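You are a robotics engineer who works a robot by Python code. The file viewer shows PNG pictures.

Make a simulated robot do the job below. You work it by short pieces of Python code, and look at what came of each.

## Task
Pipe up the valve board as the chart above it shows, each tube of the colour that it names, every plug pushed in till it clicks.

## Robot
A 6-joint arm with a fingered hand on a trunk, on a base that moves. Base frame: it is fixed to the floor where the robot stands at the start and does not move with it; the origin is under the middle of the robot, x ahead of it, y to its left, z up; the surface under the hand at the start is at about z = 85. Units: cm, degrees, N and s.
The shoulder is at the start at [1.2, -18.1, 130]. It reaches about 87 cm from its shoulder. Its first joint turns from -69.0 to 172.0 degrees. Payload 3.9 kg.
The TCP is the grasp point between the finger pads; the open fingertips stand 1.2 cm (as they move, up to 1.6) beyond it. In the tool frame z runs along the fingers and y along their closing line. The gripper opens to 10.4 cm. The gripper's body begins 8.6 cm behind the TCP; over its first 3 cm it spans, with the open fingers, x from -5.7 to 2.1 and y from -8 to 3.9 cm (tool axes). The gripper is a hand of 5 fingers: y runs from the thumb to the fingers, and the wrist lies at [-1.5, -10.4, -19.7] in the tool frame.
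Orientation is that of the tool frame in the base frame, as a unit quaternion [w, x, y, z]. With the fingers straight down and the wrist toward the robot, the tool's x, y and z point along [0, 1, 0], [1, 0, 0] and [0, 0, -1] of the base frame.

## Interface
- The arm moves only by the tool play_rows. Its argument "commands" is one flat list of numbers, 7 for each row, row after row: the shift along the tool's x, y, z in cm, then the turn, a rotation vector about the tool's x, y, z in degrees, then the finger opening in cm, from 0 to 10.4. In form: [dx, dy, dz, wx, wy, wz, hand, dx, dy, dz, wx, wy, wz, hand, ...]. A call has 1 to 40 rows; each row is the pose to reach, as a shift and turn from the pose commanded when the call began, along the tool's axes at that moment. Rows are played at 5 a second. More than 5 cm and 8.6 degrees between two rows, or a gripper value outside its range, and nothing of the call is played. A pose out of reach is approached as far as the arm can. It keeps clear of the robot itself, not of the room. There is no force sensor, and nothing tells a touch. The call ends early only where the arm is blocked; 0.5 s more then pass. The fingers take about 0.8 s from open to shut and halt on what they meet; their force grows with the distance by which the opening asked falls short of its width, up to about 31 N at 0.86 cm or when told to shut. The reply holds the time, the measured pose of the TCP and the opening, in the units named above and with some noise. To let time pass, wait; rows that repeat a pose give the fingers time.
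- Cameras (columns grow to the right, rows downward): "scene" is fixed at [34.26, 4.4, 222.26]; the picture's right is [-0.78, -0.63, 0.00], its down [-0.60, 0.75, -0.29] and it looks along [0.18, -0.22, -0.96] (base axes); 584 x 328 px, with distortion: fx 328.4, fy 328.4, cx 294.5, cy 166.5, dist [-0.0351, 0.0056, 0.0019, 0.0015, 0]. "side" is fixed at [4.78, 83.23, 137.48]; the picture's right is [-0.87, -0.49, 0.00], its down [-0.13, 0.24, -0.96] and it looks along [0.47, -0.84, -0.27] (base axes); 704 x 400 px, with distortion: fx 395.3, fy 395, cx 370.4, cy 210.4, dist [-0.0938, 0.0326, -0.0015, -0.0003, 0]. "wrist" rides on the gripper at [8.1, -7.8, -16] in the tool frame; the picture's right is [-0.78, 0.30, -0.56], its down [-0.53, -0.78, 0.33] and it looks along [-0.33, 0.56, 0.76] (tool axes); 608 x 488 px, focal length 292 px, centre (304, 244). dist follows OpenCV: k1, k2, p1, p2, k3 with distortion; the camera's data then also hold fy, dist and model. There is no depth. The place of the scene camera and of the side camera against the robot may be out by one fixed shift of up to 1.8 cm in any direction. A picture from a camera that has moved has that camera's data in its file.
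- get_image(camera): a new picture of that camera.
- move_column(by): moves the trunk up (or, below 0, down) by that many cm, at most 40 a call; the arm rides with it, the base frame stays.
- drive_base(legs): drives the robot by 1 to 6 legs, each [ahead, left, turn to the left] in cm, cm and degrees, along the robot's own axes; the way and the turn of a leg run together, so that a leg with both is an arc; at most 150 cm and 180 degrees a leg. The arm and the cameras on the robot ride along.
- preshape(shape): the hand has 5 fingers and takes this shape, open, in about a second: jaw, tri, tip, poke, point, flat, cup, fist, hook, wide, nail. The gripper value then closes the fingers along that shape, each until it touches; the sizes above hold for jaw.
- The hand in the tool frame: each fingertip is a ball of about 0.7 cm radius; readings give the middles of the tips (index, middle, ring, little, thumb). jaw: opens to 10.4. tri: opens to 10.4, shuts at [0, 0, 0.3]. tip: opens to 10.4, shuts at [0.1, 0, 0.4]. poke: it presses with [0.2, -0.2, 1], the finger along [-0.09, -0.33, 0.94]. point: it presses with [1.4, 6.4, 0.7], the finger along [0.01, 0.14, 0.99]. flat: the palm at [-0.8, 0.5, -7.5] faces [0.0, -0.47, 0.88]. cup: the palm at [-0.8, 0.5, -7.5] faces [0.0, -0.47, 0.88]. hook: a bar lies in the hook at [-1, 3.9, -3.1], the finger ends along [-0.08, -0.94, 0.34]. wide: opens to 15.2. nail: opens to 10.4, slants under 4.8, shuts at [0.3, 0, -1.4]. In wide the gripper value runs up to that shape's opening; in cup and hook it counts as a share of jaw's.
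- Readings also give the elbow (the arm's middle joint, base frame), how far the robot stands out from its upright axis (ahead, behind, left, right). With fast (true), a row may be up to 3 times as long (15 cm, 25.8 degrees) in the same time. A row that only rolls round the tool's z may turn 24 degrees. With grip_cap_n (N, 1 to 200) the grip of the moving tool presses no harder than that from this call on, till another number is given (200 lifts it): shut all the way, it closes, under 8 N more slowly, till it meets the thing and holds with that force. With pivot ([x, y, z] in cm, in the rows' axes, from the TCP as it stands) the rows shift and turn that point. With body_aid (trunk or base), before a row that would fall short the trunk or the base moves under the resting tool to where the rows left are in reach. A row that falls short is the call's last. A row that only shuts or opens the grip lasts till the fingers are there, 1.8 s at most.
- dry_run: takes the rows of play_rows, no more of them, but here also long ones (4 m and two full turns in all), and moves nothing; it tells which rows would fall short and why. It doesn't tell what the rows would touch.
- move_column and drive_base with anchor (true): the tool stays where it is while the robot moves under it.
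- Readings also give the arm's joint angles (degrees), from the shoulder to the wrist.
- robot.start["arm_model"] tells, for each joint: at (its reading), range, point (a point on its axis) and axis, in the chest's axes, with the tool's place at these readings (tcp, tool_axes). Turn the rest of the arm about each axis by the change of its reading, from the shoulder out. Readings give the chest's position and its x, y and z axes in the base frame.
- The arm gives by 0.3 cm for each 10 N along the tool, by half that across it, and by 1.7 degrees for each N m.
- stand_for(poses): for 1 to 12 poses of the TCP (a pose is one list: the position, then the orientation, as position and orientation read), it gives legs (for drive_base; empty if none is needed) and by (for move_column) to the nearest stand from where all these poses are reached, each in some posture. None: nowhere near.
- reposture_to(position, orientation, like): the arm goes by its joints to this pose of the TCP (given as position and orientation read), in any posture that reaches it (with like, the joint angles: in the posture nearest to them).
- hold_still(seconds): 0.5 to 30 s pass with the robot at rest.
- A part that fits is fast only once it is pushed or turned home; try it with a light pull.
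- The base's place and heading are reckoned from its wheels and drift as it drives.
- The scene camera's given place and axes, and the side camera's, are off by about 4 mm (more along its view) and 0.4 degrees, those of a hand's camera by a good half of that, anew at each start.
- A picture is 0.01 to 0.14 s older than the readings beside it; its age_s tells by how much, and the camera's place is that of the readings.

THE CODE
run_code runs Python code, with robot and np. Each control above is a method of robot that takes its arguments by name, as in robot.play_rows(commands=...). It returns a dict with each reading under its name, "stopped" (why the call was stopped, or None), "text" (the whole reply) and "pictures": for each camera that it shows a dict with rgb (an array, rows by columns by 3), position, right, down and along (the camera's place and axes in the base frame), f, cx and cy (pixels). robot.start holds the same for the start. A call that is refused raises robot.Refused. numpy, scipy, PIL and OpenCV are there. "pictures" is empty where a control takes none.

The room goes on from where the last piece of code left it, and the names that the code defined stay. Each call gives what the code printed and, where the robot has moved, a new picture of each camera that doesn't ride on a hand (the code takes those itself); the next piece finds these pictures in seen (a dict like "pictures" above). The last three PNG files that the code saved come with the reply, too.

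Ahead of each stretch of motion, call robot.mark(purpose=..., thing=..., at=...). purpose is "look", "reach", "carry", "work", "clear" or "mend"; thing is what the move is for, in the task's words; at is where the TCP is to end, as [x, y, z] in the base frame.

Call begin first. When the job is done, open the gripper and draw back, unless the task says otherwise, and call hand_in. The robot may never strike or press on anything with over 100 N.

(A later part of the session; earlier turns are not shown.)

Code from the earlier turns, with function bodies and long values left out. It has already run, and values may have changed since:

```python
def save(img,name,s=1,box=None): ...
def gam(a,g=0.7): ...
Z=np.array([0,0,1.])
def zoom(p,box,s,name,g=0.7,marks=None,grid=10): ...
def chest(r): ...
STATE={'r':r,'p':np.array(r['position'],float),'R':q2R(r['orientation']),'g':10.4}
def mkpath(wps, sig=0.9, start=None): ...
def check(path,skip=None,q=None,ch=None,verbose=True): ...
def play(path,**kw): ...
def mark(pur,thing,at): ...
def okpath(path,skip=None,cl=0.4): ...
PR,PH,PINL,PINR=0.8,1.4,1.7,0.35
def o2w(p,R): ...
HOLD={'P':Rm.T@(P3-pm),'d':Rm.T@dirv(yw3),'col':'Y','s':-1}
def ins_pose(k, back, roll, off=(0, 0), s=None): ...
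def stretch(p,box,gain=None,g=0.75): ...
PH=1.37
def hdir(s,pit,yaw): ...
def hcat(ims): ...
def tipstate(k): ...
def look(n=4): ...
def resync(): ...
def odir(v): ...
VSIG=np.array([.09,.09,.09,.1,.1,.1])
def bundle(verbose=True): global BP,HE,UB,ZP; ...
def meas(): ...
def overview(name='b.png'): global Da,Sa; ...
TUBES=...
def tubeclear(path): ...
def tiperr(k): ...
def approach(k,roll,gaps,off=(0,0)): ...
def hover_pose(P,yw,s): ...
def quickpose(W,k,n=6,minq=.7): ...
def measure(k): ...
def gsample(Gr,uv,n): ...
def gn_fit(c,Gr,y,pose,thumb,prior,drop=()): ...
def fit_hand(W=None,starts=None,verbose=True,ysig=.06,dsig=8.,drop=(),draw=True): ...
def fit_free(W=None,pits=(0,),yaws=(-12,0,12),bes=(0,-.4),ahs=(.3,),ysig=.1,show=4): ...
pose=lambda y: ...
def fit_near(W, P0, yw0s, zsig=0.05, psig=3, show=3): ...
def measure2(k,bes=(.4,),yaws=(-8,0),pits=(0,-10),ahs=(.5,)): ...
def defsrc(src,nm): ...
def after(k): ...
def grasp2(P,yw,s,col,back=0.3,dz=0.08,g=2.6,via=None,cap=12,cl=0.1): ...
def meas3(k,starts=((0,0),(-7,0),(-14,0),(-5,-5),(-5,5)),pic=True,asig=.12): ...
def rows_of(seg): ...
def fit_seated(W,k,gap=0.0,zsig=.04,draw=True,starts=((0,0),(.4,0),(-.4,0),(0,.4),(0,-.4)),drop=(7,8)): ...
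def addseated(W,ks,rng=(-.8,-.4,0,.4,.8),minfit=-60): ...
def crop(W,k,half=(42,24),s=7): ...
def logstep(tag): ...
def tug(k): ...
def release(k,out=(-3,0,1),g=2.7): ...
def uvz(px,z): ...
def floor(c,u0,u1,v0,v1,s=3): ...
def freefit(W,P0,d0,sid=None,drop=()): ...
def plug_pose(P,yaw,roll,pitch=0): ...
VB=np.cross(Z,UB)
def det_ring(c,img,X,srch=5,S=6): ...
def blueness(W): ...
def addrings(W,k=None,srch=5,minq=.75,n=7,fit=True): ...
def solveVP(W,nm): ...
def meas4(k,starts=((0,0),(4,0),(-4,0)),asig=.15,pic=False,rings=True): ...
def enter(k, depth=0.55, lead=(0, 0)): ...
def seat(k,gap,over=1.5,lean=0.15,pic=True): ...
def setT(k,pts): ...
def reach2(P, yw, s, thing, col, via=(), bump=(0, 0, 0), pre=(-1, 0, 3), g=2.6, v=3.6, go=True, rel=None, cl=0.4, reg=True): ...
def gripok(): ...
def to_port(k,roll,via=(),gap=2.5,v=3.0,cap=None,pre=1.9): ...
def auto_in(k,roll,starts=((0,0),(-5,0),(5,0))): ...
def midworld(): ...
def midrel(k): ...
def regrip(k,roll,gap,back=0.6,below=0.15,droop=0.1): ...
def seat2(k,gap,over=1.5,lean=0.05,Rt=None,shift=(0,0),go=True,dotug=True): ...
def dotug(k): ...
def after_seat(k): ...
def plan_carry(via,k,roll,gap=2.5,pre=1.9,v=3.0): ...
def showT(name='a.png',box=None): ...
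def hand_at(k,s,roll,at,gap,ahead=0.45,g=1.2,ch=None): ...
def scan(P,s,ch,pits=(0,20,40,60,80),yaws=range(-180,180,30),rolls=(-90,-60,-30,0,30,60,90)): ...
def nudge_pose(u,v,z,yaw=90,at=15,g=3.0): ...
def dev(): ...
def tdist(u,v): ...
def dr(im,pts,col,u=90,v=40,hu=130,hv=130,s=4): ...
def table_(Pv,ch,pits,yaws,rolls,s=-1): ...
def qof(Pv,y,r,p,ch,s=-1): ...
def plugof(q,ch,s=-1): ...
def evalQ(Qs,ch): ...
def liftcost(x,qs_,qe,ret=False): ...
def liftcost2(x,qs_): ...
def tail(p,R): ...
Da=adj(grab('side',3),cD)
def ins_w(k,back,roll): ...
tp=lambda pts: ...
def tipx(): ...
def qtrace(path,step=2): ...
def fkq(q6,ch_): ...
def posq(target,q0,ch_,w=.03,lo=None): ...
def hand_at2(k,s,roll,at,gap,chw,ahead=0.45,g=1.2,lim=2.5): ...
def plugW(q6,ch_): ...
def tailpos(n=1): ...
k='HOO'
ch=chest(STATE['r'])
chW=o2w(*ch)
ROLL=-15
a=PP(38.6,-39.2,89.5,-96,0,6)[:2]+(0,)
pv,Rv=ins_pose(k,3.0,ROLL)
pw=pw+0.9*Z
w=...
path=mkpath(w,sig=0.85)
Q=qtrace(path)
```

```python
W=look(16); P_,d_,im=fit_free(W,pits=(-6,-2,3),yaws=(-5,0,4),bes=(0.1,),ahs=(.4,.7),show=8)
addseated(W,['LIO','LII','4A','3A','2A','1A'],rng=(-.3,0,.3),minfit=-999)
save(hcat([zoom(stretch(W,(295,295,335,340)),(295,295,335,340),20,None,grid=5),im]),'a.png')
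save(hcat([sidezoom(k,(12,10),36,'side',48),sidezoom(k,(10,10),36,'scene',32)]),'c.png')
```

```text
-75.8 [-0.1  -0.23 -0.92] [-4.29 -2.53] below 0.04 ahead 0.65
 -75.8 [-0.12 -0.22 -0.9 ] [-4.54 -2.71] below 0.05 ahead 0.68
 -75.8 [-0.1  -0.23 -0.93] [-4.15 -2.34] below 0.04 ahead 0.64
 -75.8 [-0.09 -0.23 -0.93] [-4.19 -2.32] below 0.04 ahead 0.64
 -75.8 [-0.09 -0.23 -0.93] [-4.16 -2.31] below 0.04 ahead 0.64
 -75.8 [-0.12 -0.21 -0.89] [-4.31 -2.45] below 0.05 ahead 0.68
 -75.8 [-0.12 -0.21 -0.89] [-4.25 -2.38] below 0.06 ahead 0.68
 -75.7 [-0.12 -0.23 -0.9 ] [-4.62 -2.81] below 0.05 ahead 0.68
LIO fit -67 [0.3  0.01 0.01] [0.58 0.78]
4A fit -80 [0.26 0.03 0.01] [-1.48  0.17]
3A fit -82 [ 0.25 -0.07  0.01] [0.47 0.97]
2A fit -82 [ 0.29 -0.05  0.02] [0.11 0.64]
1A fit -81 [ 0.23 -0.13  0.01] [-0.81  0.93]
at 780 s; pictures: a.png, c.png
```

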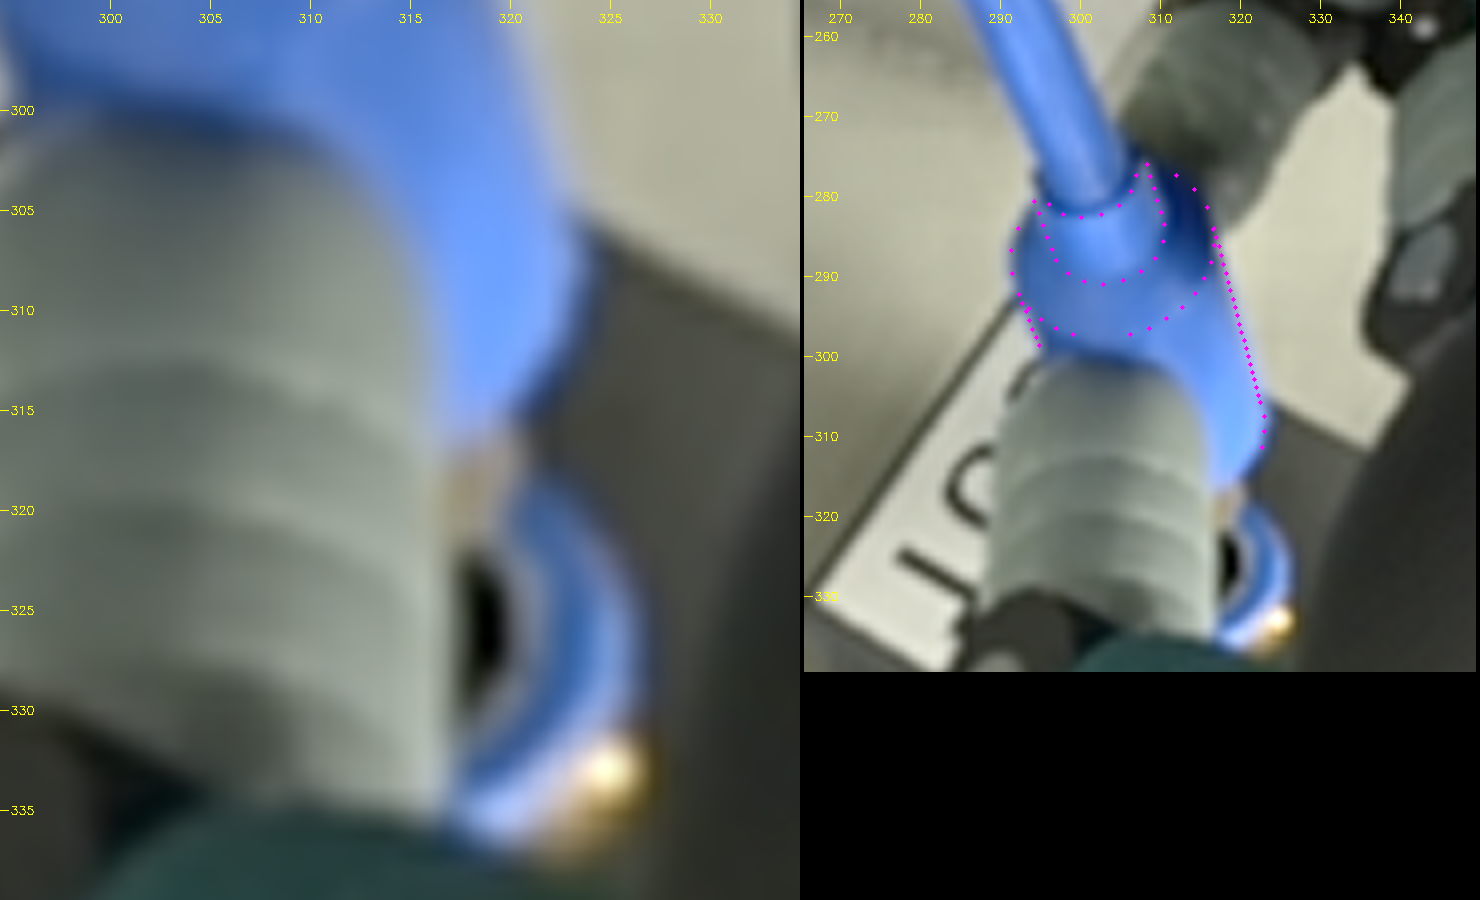

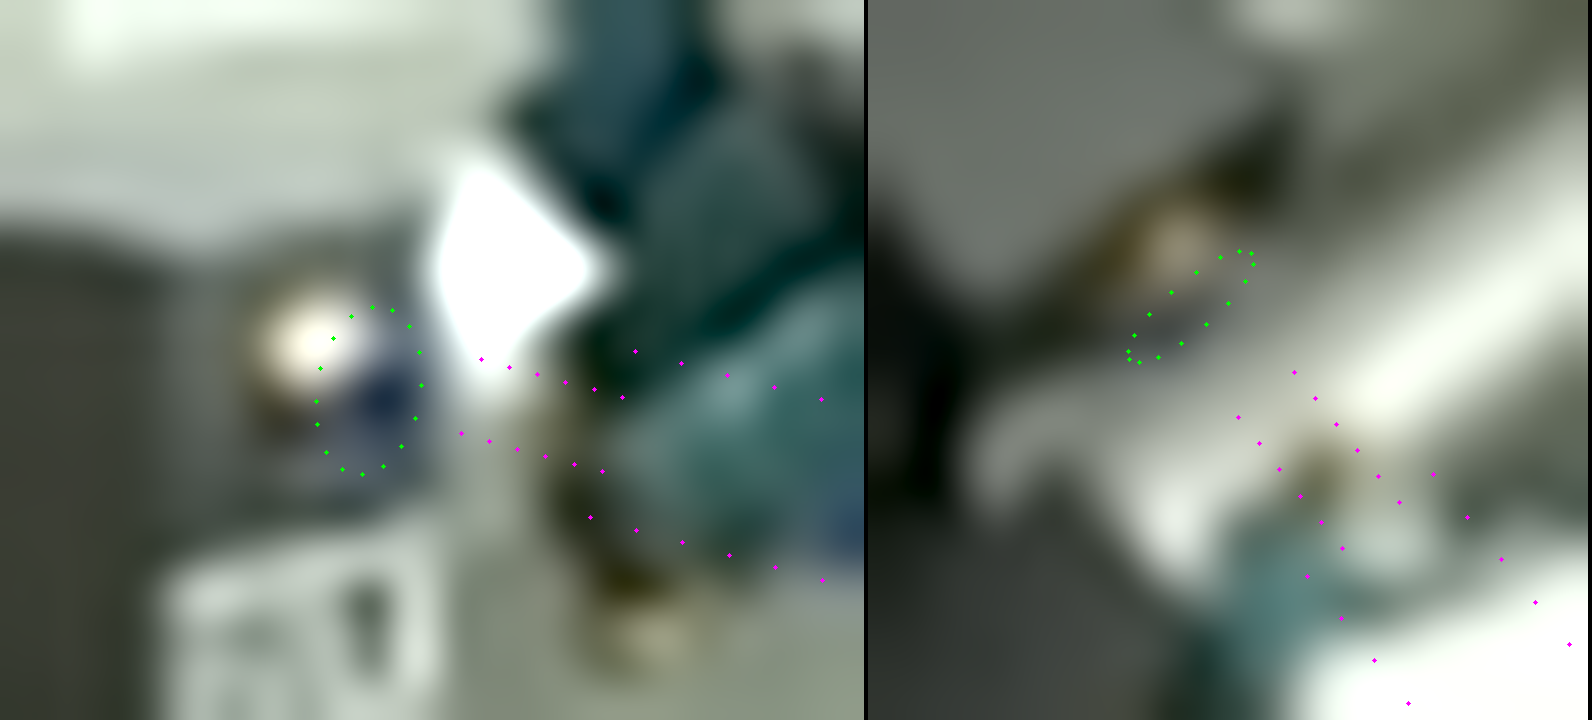

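```python
print(VSIG)
addseated(W,['LIO','4A','3A','2A','1A','SHO'],rng=(-.3,0,.3),minfit=-66); nm=addrings(W,'SUP',srch=5,minq=.7,n=2); bundle(True)
im=fit_hand(W,starts=[(0,0),(2,0)],dsig=4); tipstate(k); save(pinview(k,half=20,s=19),'b.png')
```

```text
[0.09 0.09 0.09 0.1  0.1  0.1 ]
LIO fit -67 [0.3  0.01 0.01] [0.58 0.78]
4A fit -80 [0.26 0.03 0.01] [-1.48  0.17]
3A fit -82 [ 0.25 -0.07  0.01] [0.47 0.97]
2A fit -82 [ 0.29 -0.05  0.02] [0.11 0.64]
1A fit -81 [ 0.23 -0.13  0.01] [-0.81  0.93]
SHO fit -71 [-0.44 -1.03  0.04] [2.32 0.25]
W122 SUP(-1.0,-0.5 q0.77 n70)
rms 0.80 HE [-0.13  0.03  0.2   0.04 -0.15 -0.16] sd [0.03 0.02 0.04 0.04 0.03 0.03] board [  0.19  67.42  -4.59   4.61 101.55  97.02  92.31 112.21  17.53  32.55  97.65 112.68   0.01] SO [5.88, 2.05, 4.33] ZP 85.87 lastVP [ 0.04 -0.   -0.16 -0.18  0.13 -0.25] viewrms [2.2, 2.9, 0.3, 2.1]
  fit -75.6 [-0.15 -0.16 -0.83] pitch -4.3 yaw -2.2 |  fit -75.5 [-0.15 -0.16 -0.83] pitch -4.2 yaw -2.2 | below tips 0.08 ahead 0.75
tip rel port (in,left,up) [-1.46 -0.04  0.12] gap face-mouth 3.15 dir yaw -1.0 pitch 4.6
at 780 s; pictures: b.png
```

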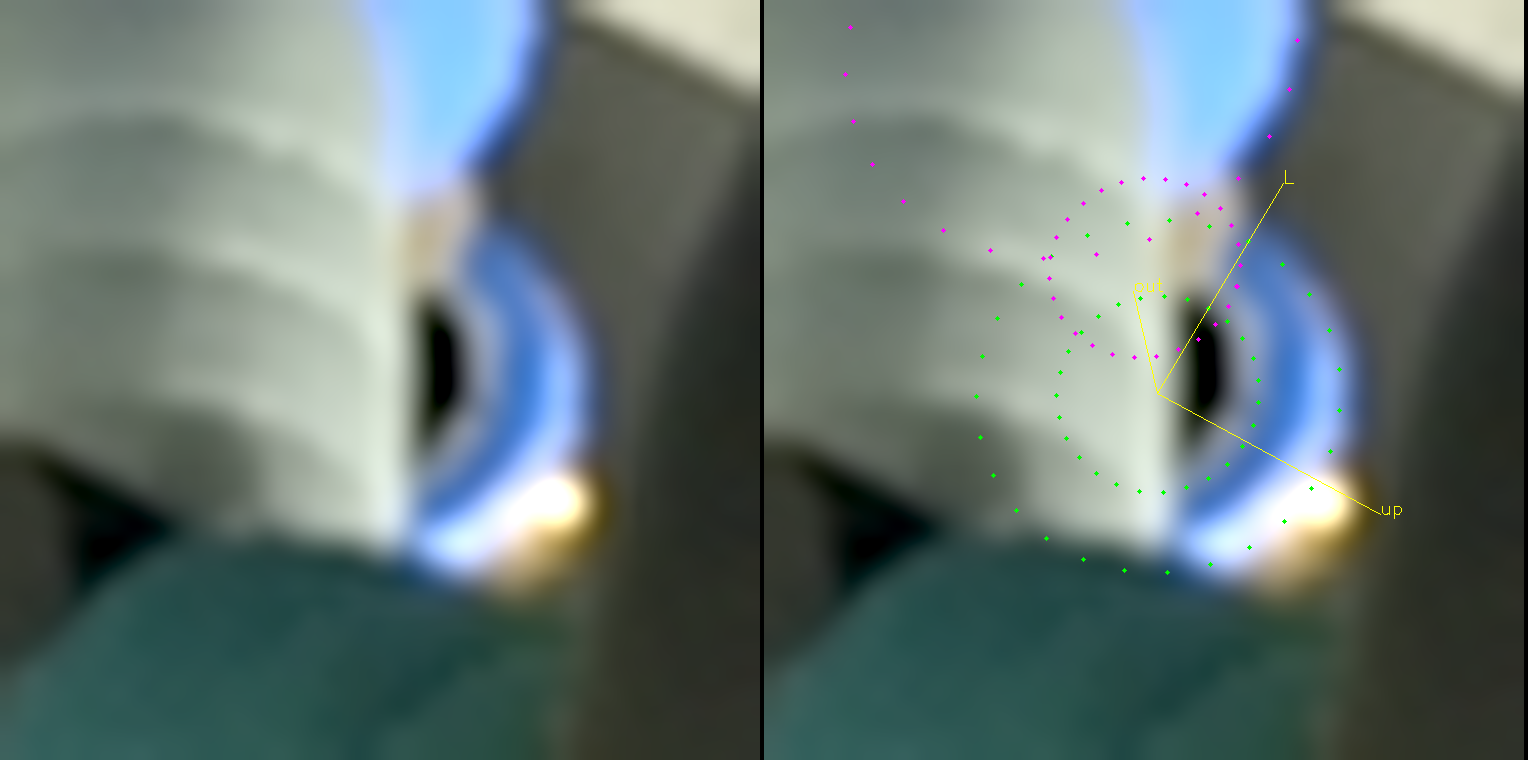

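```python
pm,Rm=o2w(*meas()); rear=HOLD['P']-PH*HOLD['d']; tip=HOLD['P']+(PH+PINL)*HOLD['d']+Rm.T@(0.11*VB-0.06*Z); d=(tip-rear)/np.linalg.norm(tip-rear); HOLD.update(P=rear+PH*d-0.05*d,d=d); tipstate(k)
approach(k,ROLL,[2.45,2.0],off=(-0.03,0.05))
W=look(12); addseated(W,['LIO','4A','3A','2A','1A'],rng=(-.2,0,.2),minfit=-66); nm=addrings(W,'SUP',srch=5,minq=.7,n=1); solveVP(W,nm); tipstate(k); dev(); save(pinview(k,half=16,s=24),'a.png'); save(hcat([sidezoom(k,(12,10),36,'side',32),sidezoom(k,(10,10),36,'scene',24)]),'c.png')
```

```text
tip rel port (in,left,up) [-1.5   0.07  0.06] gap face-mouth 3.20 dir yaw 0.5 pitch 3.8
rows 2 ikerr 0.00 margin 34 maxdq 7 clear (3.4, 'rdip', 'ho', 1) q [34, 48, 85, 65, -81, -96]
t 781.2 uvz [ 57.52 -25.   112.28] err [ 0.06 -0.03  0.29] (reply [0.02 0.11 0.2 ] ) rot 0.4 grip 0.91 tips [0.35, 1.09, -1.3] [0.34, -1.39, -1.49] q [34, 48, 87, 65, -82, -95] 
LIO fit -66 [ 0.33 -0.09  0.01] [0.62 0.74]
4A fit -78 [0.24 0.01 0.02] [-1.18 -0.65]
3A fit -78 [ 0.08 -0.09  0.01] [-0.43  0.01]
2A fit -80 [0.33 0.06 0.01] [0.04 0.77]
1A fit -79 [ 0.27 -0.02  0.01] [-1.02  0.31]
W123 SUP(0.3,-0.3 q0.74 n71)
  VP [-0.02  0.01 -0.01 -0.29  0.06 -0.15] rms 2.1
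tip rel port (in,left,up) [-0.29  0.    0.27] gap face-mouth 1.99 dir yaw 0.3 pitch -0.0
dev [ 0.01  0.01  0.22 -0.16  0.02  0.32] [[0.35, 1.09, -1.3], [0.34, -1.39, -1.49]] 0.0014 [-4.07 -0.03  0.35]
at 781 s; pictures: scene, side, a.png, c.png
```

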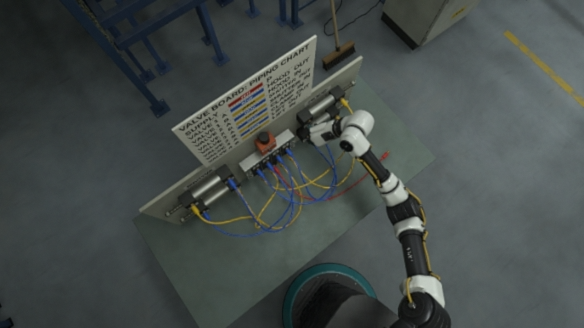

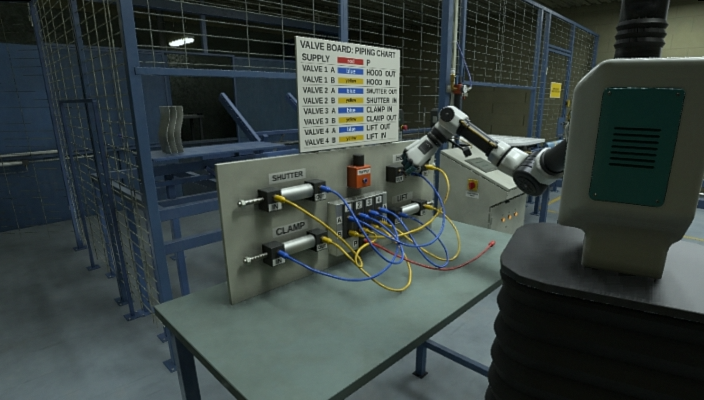

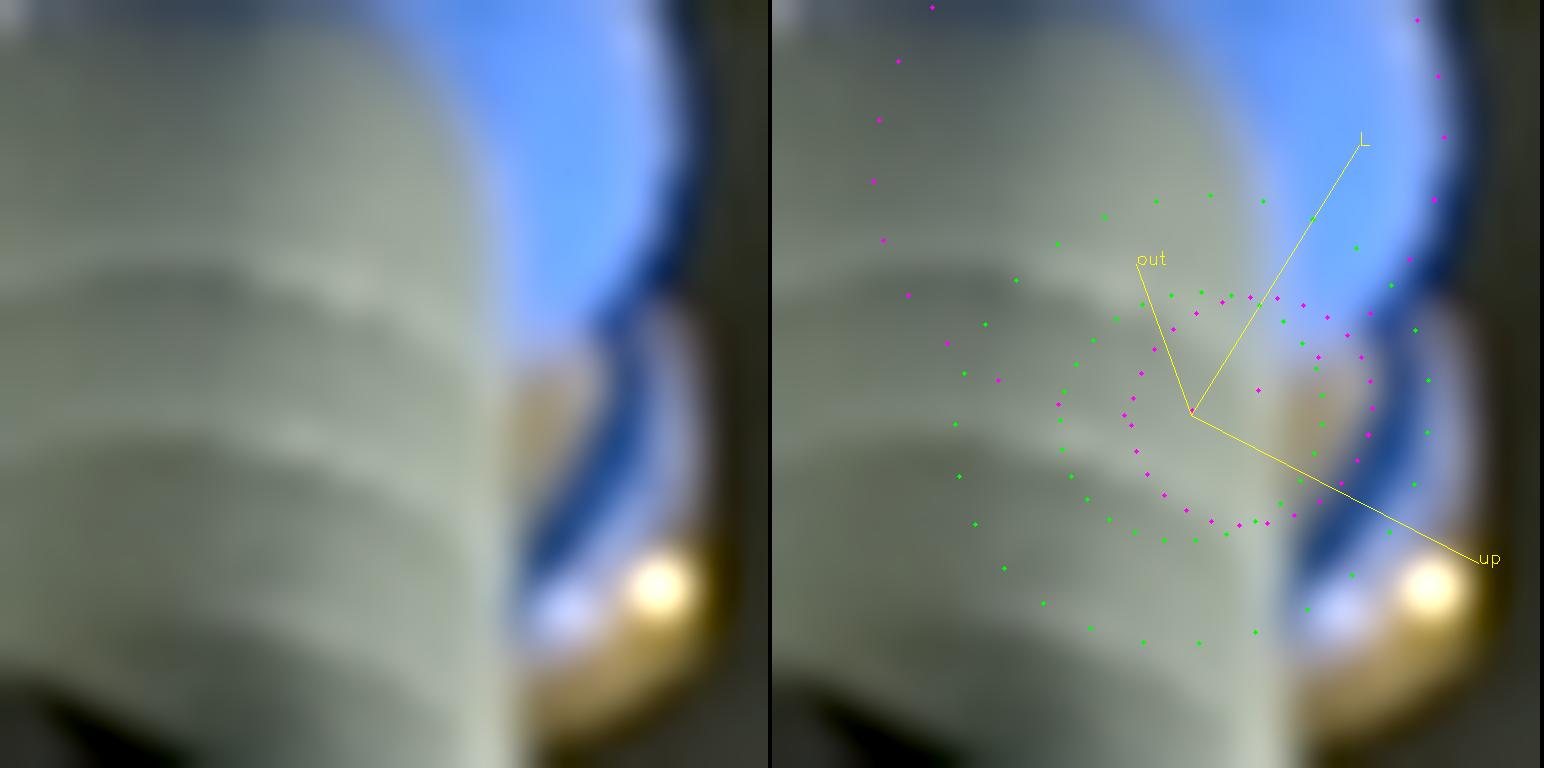

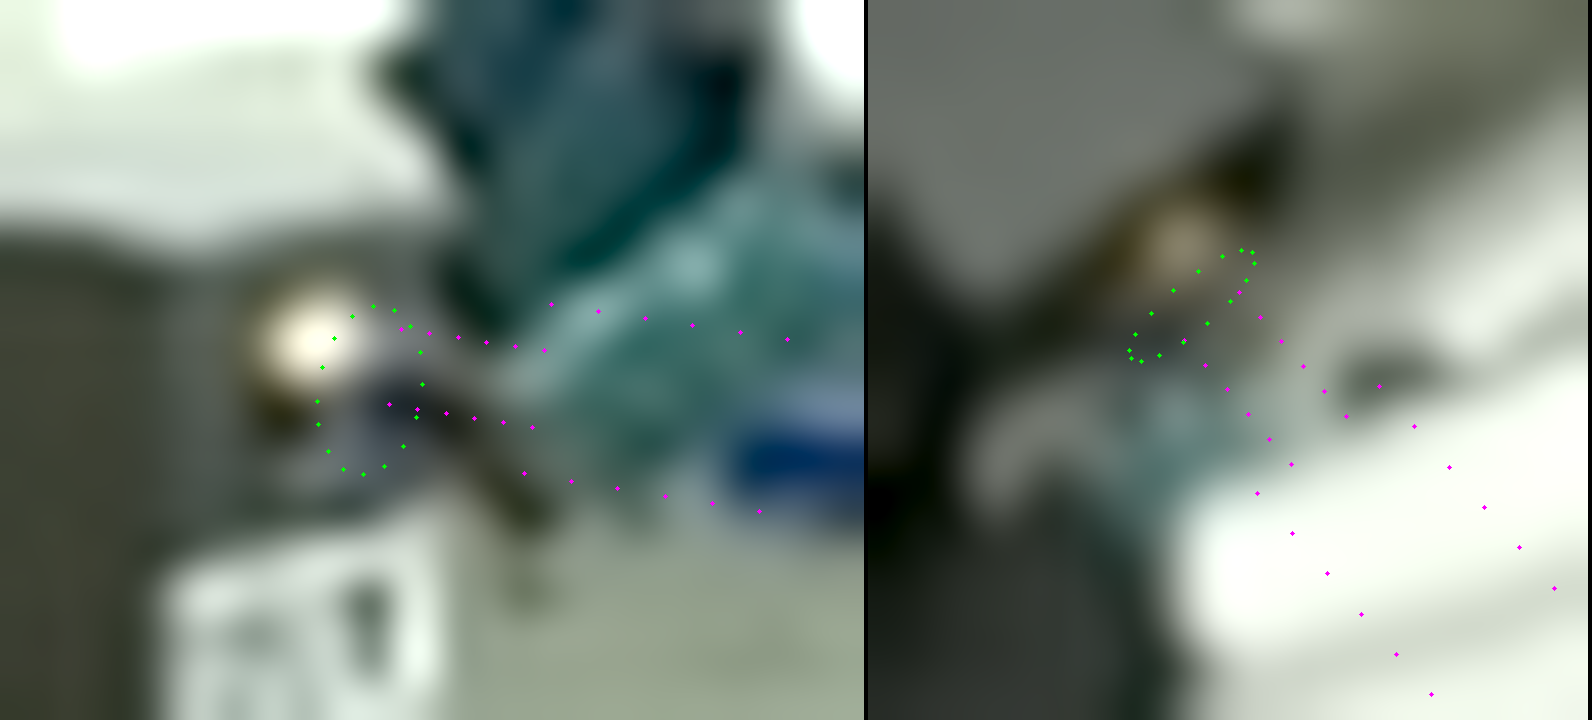

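```python
mark('work','push the blue plug into HOOD OUT',ins_pose(k,0,ROLL)[0])
p0,R0=STATE['p'],STATE['R']; ub=odir(UB)
play([(p0+0.1*ub-0.2*Z,R0,0),(p0+0.3*ub-0.2*Z,R0,0)])
W=look(12); tipstate(k); dev(); save(pinview(k,half=16,s=24),'a.png')
```

```text
t 781.9 uvz [ 57.82 -24.94 111.91] err [0.06 0.05 0.12] (reply [0.1  0.   0.18] ) rot 0.5 grip 0.91 tips [0.35, 1.09, -1.3] [0.34, -1.39, -1.49] q [35, 47, 86, 64, -82, -96] 
tip rel port (in,left,up) [ 0.05  0.04 -0.02] gap face-mouth 1.65 dir yaw 0.2 pitch 0.3
dev [ 0.06  0.05  0.11 -0.33 -0.3   0.24] [[0.35, 1.09, -1.3], [0.34, -1.39, -1.49]] 0.0013 [-3.72  0.02  0.05]
at 782 s; pictures: scene, side, a.png
```

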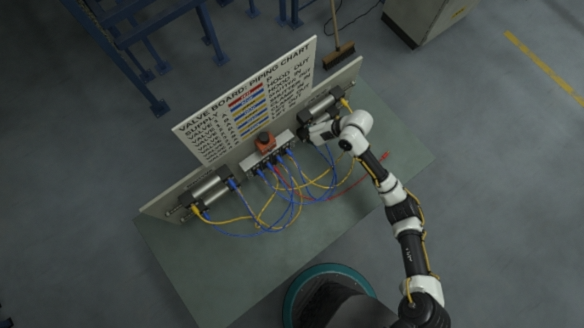

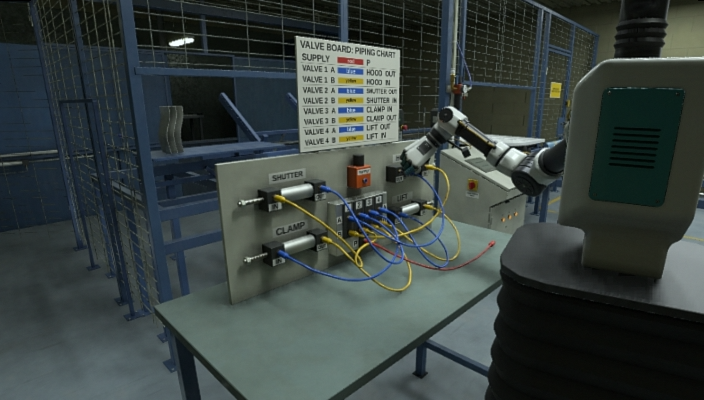

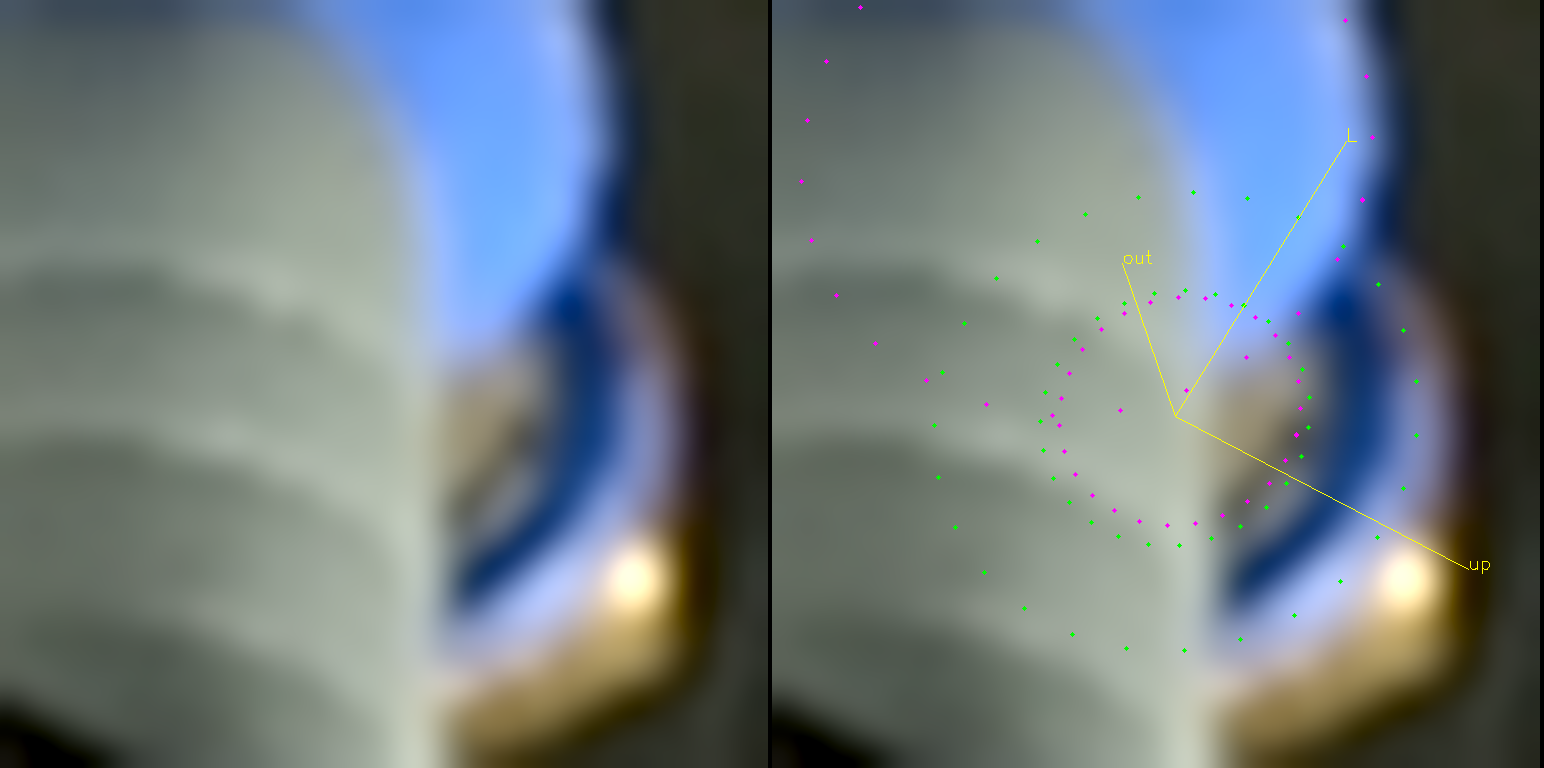

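```python
p0,R0=STATE['p'],STATE['R']; ub=odir(UB); vb=odir(VB)
seq=[(0.2,-0.01,0.02),(0.36,-0.05,0.02),(0.5,-0.01,0.08),(0.62,0.04,0.02),(0.75,0.0,0.0)]
play([(p0+a*ub+b*vb+c_*Z,R0,0) for a,b,c_ in seq])
W=look(12); im=fit_hand(W,starts=[(0,0),(0,-3),(-3,0)],dsig=4); tipstate(k); dev(); print(logstep('in')[:4]); save(pinview(k,half=16,s=24),'a.png'); save(im,'b.png')
```

```text
t 783.2 uvz [ 58.57 -24.95 111.98] err [0.07 0.1  0.18] (reply [0.04 0.07 0.18] ) rot 0.5 grip 0.9 tips [0.35, 1.09, -1.3] [0.34, -1.39, -1.49] q [36, 46, 84, 63, -82, -98] 
  fit -80.9 [-0.13 -0.11 -0.87] pitch -3.7 yaw 0.8 |  fit -80.7 [-0.13 -0.11 -0.87] pitch -3.8 yaw 0.9 | below tips 0.06 ahead 0.70
tip rel port (in,left,up) [0.81 0.18 0.03] gap face-mouth 0.89 dir yaw 1.7 pitch -0.4
dev [ 0.06  0.1   0.18 -0.3  -0.27  0.31] [[0.35, 1.09, -1.3], [0.34, -1.39, -1.49]] 0.0013 [-2.97  0.06  0.12]
('in', 60.16, 0.05, 0.0013)
at 783 s; pictures: scene, side, a.png, b.png
```

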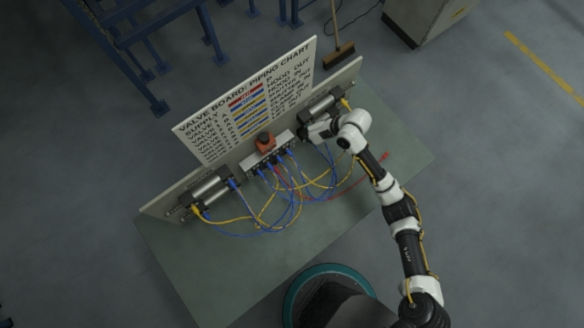

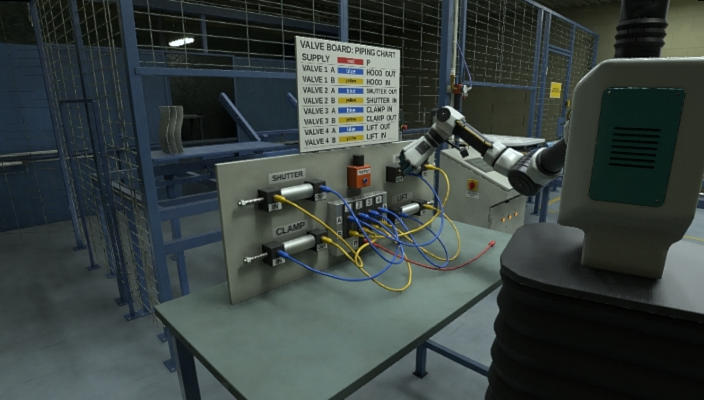

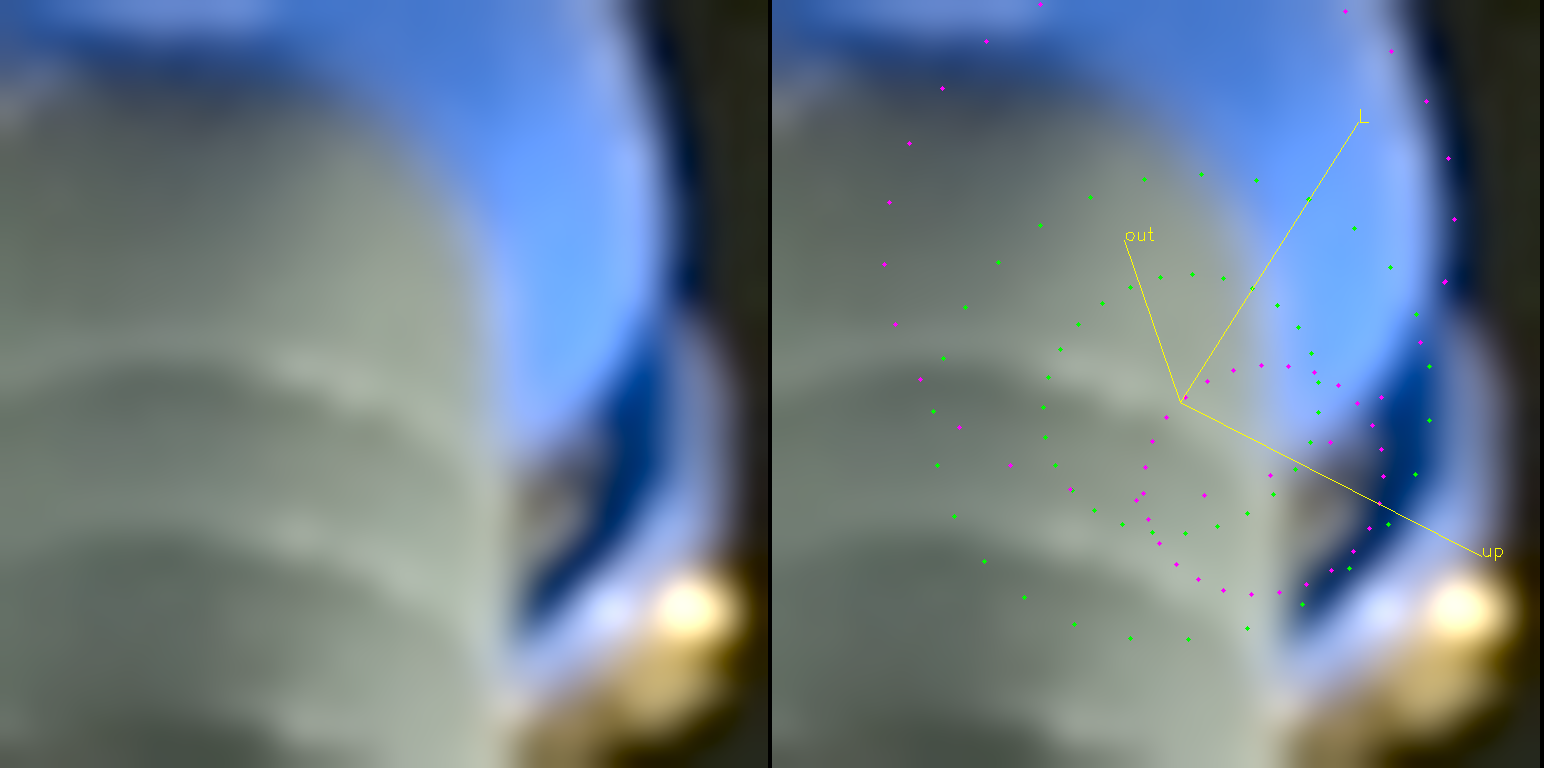

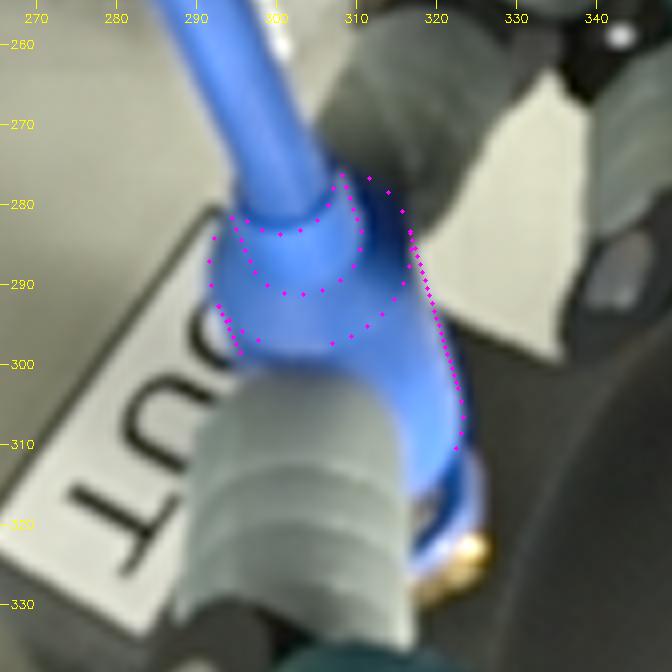

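```python
print(seat3(k,1.05,(0.0,0.03))); dev(); W=look(10); addseated(W,['HOO','LIO','4A','2A'],rng=(-.3,0,.3),minfit=-999); save(pinview(k,half=16,s=24),'b.png'); save(sidezoom(k,(14,11),32,'side',32),'c.png')
```

```text
rows 9 ikerr 0.00 margin 32 maxdq 3 clear (1.1, 'rdip', 'ho', 6) q [40, 43, 78, 61, -83, -101]
t 785.2 uvz [ 59.63 -24.95 111.93] err [-0.44  0.21  0.11] (reply [-0.29  0.14  0.21] ) rot 0.5 grip 0.87 tips [0.46, 1.07, -1.29] [0.39, -1.51, -1.41] q [41, 43, 78, 60, -84, -101] 
('press', 61.73, -0.38, 0.0) tips rel port [-1.94  0.04  0.  ]
True
dev [-0.45  0.2   0.1  -0.29 -0.18  0.31] [[0.46, 1.07, -1.29], [0.39, -1.51, -1.41]] 0.0 [-1.94  0.04  0.  ]
HOO fit -77 [-0.03  0.04  0.03] [0.16 0.57]
LIO fit -65 [ 0.1  -0.07  0.01] [1.61 0.5 ]
4A fit -79 [-0.08 -0.08  0.02] [-0.73 -0.96]
2A fit -82 [ 0.11 -0.13  0.01] [0.06 1.06]
at 785 s; pictures: scene, side, a.png, b.png, c.png
```

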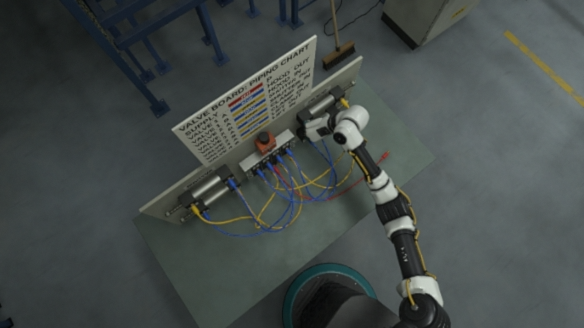

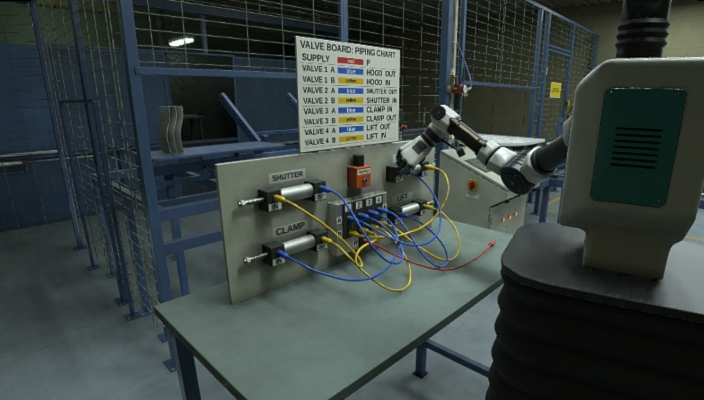

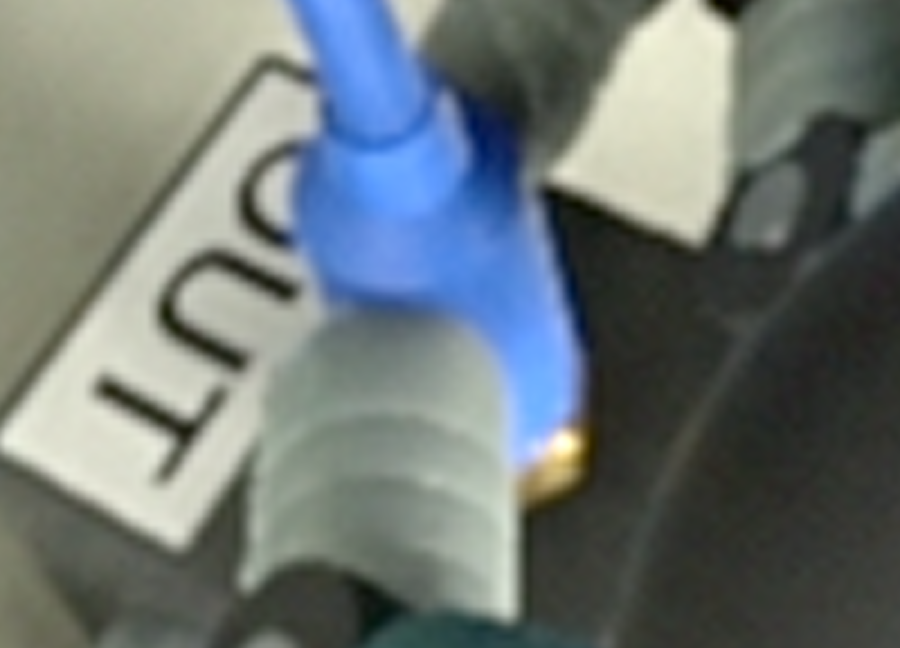

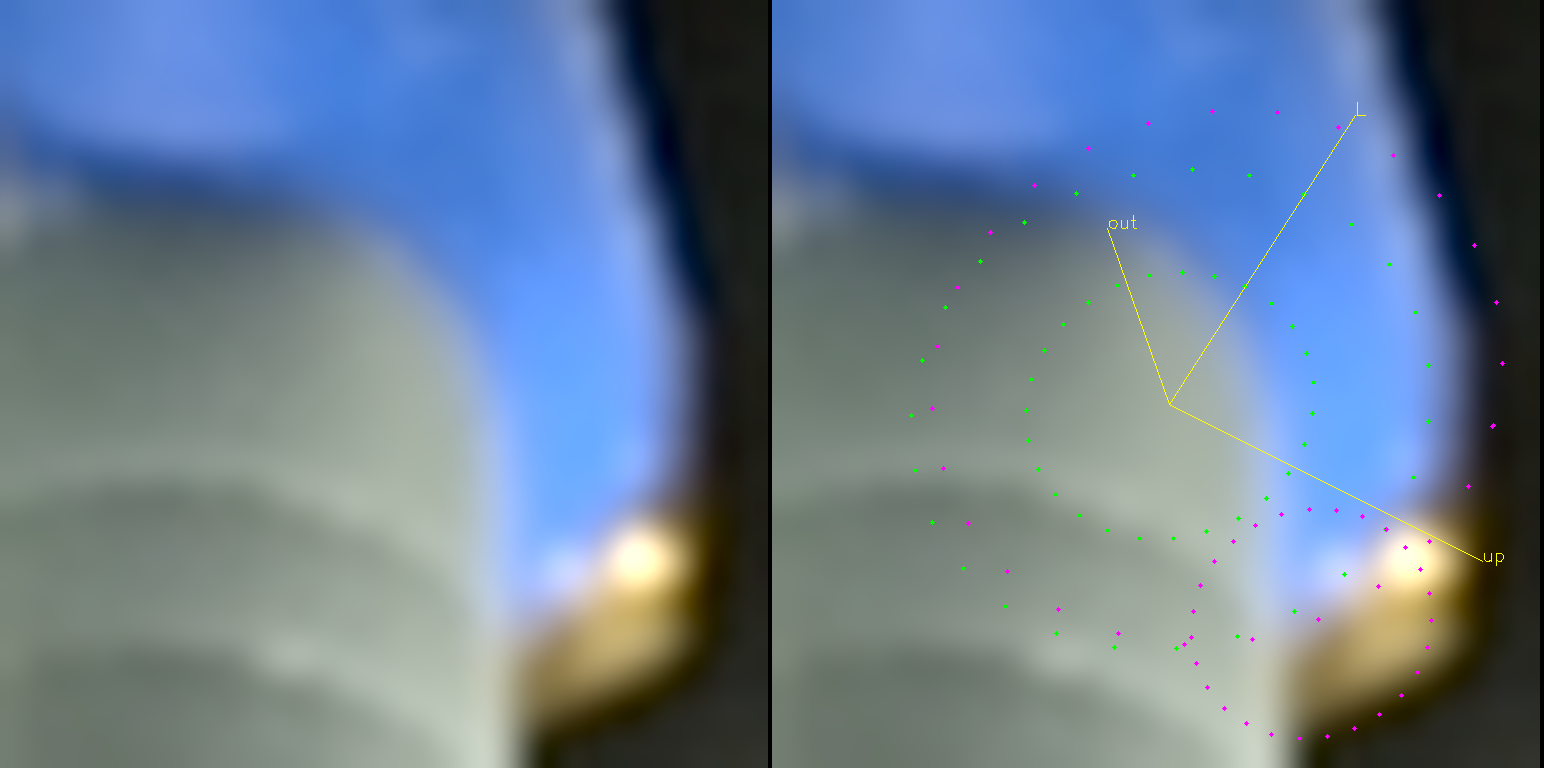

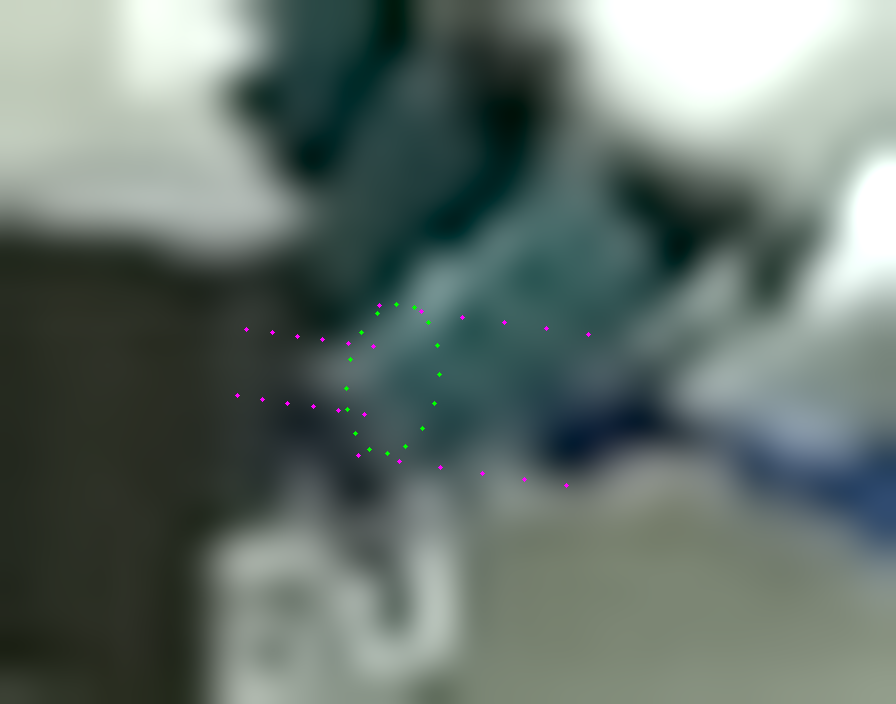

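```python
dotug2(k,(0,0),0.36); dev(); W=look(10); addseated(W,['HOO','LIO','4A','2A'],rng=(-.3,0,.3),minfit=-999); overview('b.png'); save(gam(Da['rgb']),'c.png',5,(300,130,520,300))
```

```text
t 785.9 uvz [ 59.69 -24.98 111.91] err [0.35 0.13 0.09] (reply [0.31 0.17 0.18] ) rot 0.5 grip 0.73 tips [0.46, 1.07, -1.29] [0.39, -1.51, -1.41] q [39, 44, 80, 61, -83, -99] 
('tug', 60.99, 0.32, 0.0028)
dev [ 0.35  0.13  0.08 -0.32 -0.3   0.21] [[0.46, 1.07, -1.29], [0.39, -1.51, -1.41]] 0.0028 [-1.88  0.02 -0.01]
HOO fit -77 [ 0.02 -0.02  0.02] [-0.29  0.93]
LIO fit -65 [ 0.15 -0.11  0.  ] [0.75 0.43]
4A fit -79 [-0.   -0.16  0.02] [-0.74 -1.66]
2A fit -82 [ 0.21 -0.18  0.01] [0.16 1.13]
at 786 s; pictures: scene, side, a.png, b.png, c.png
```

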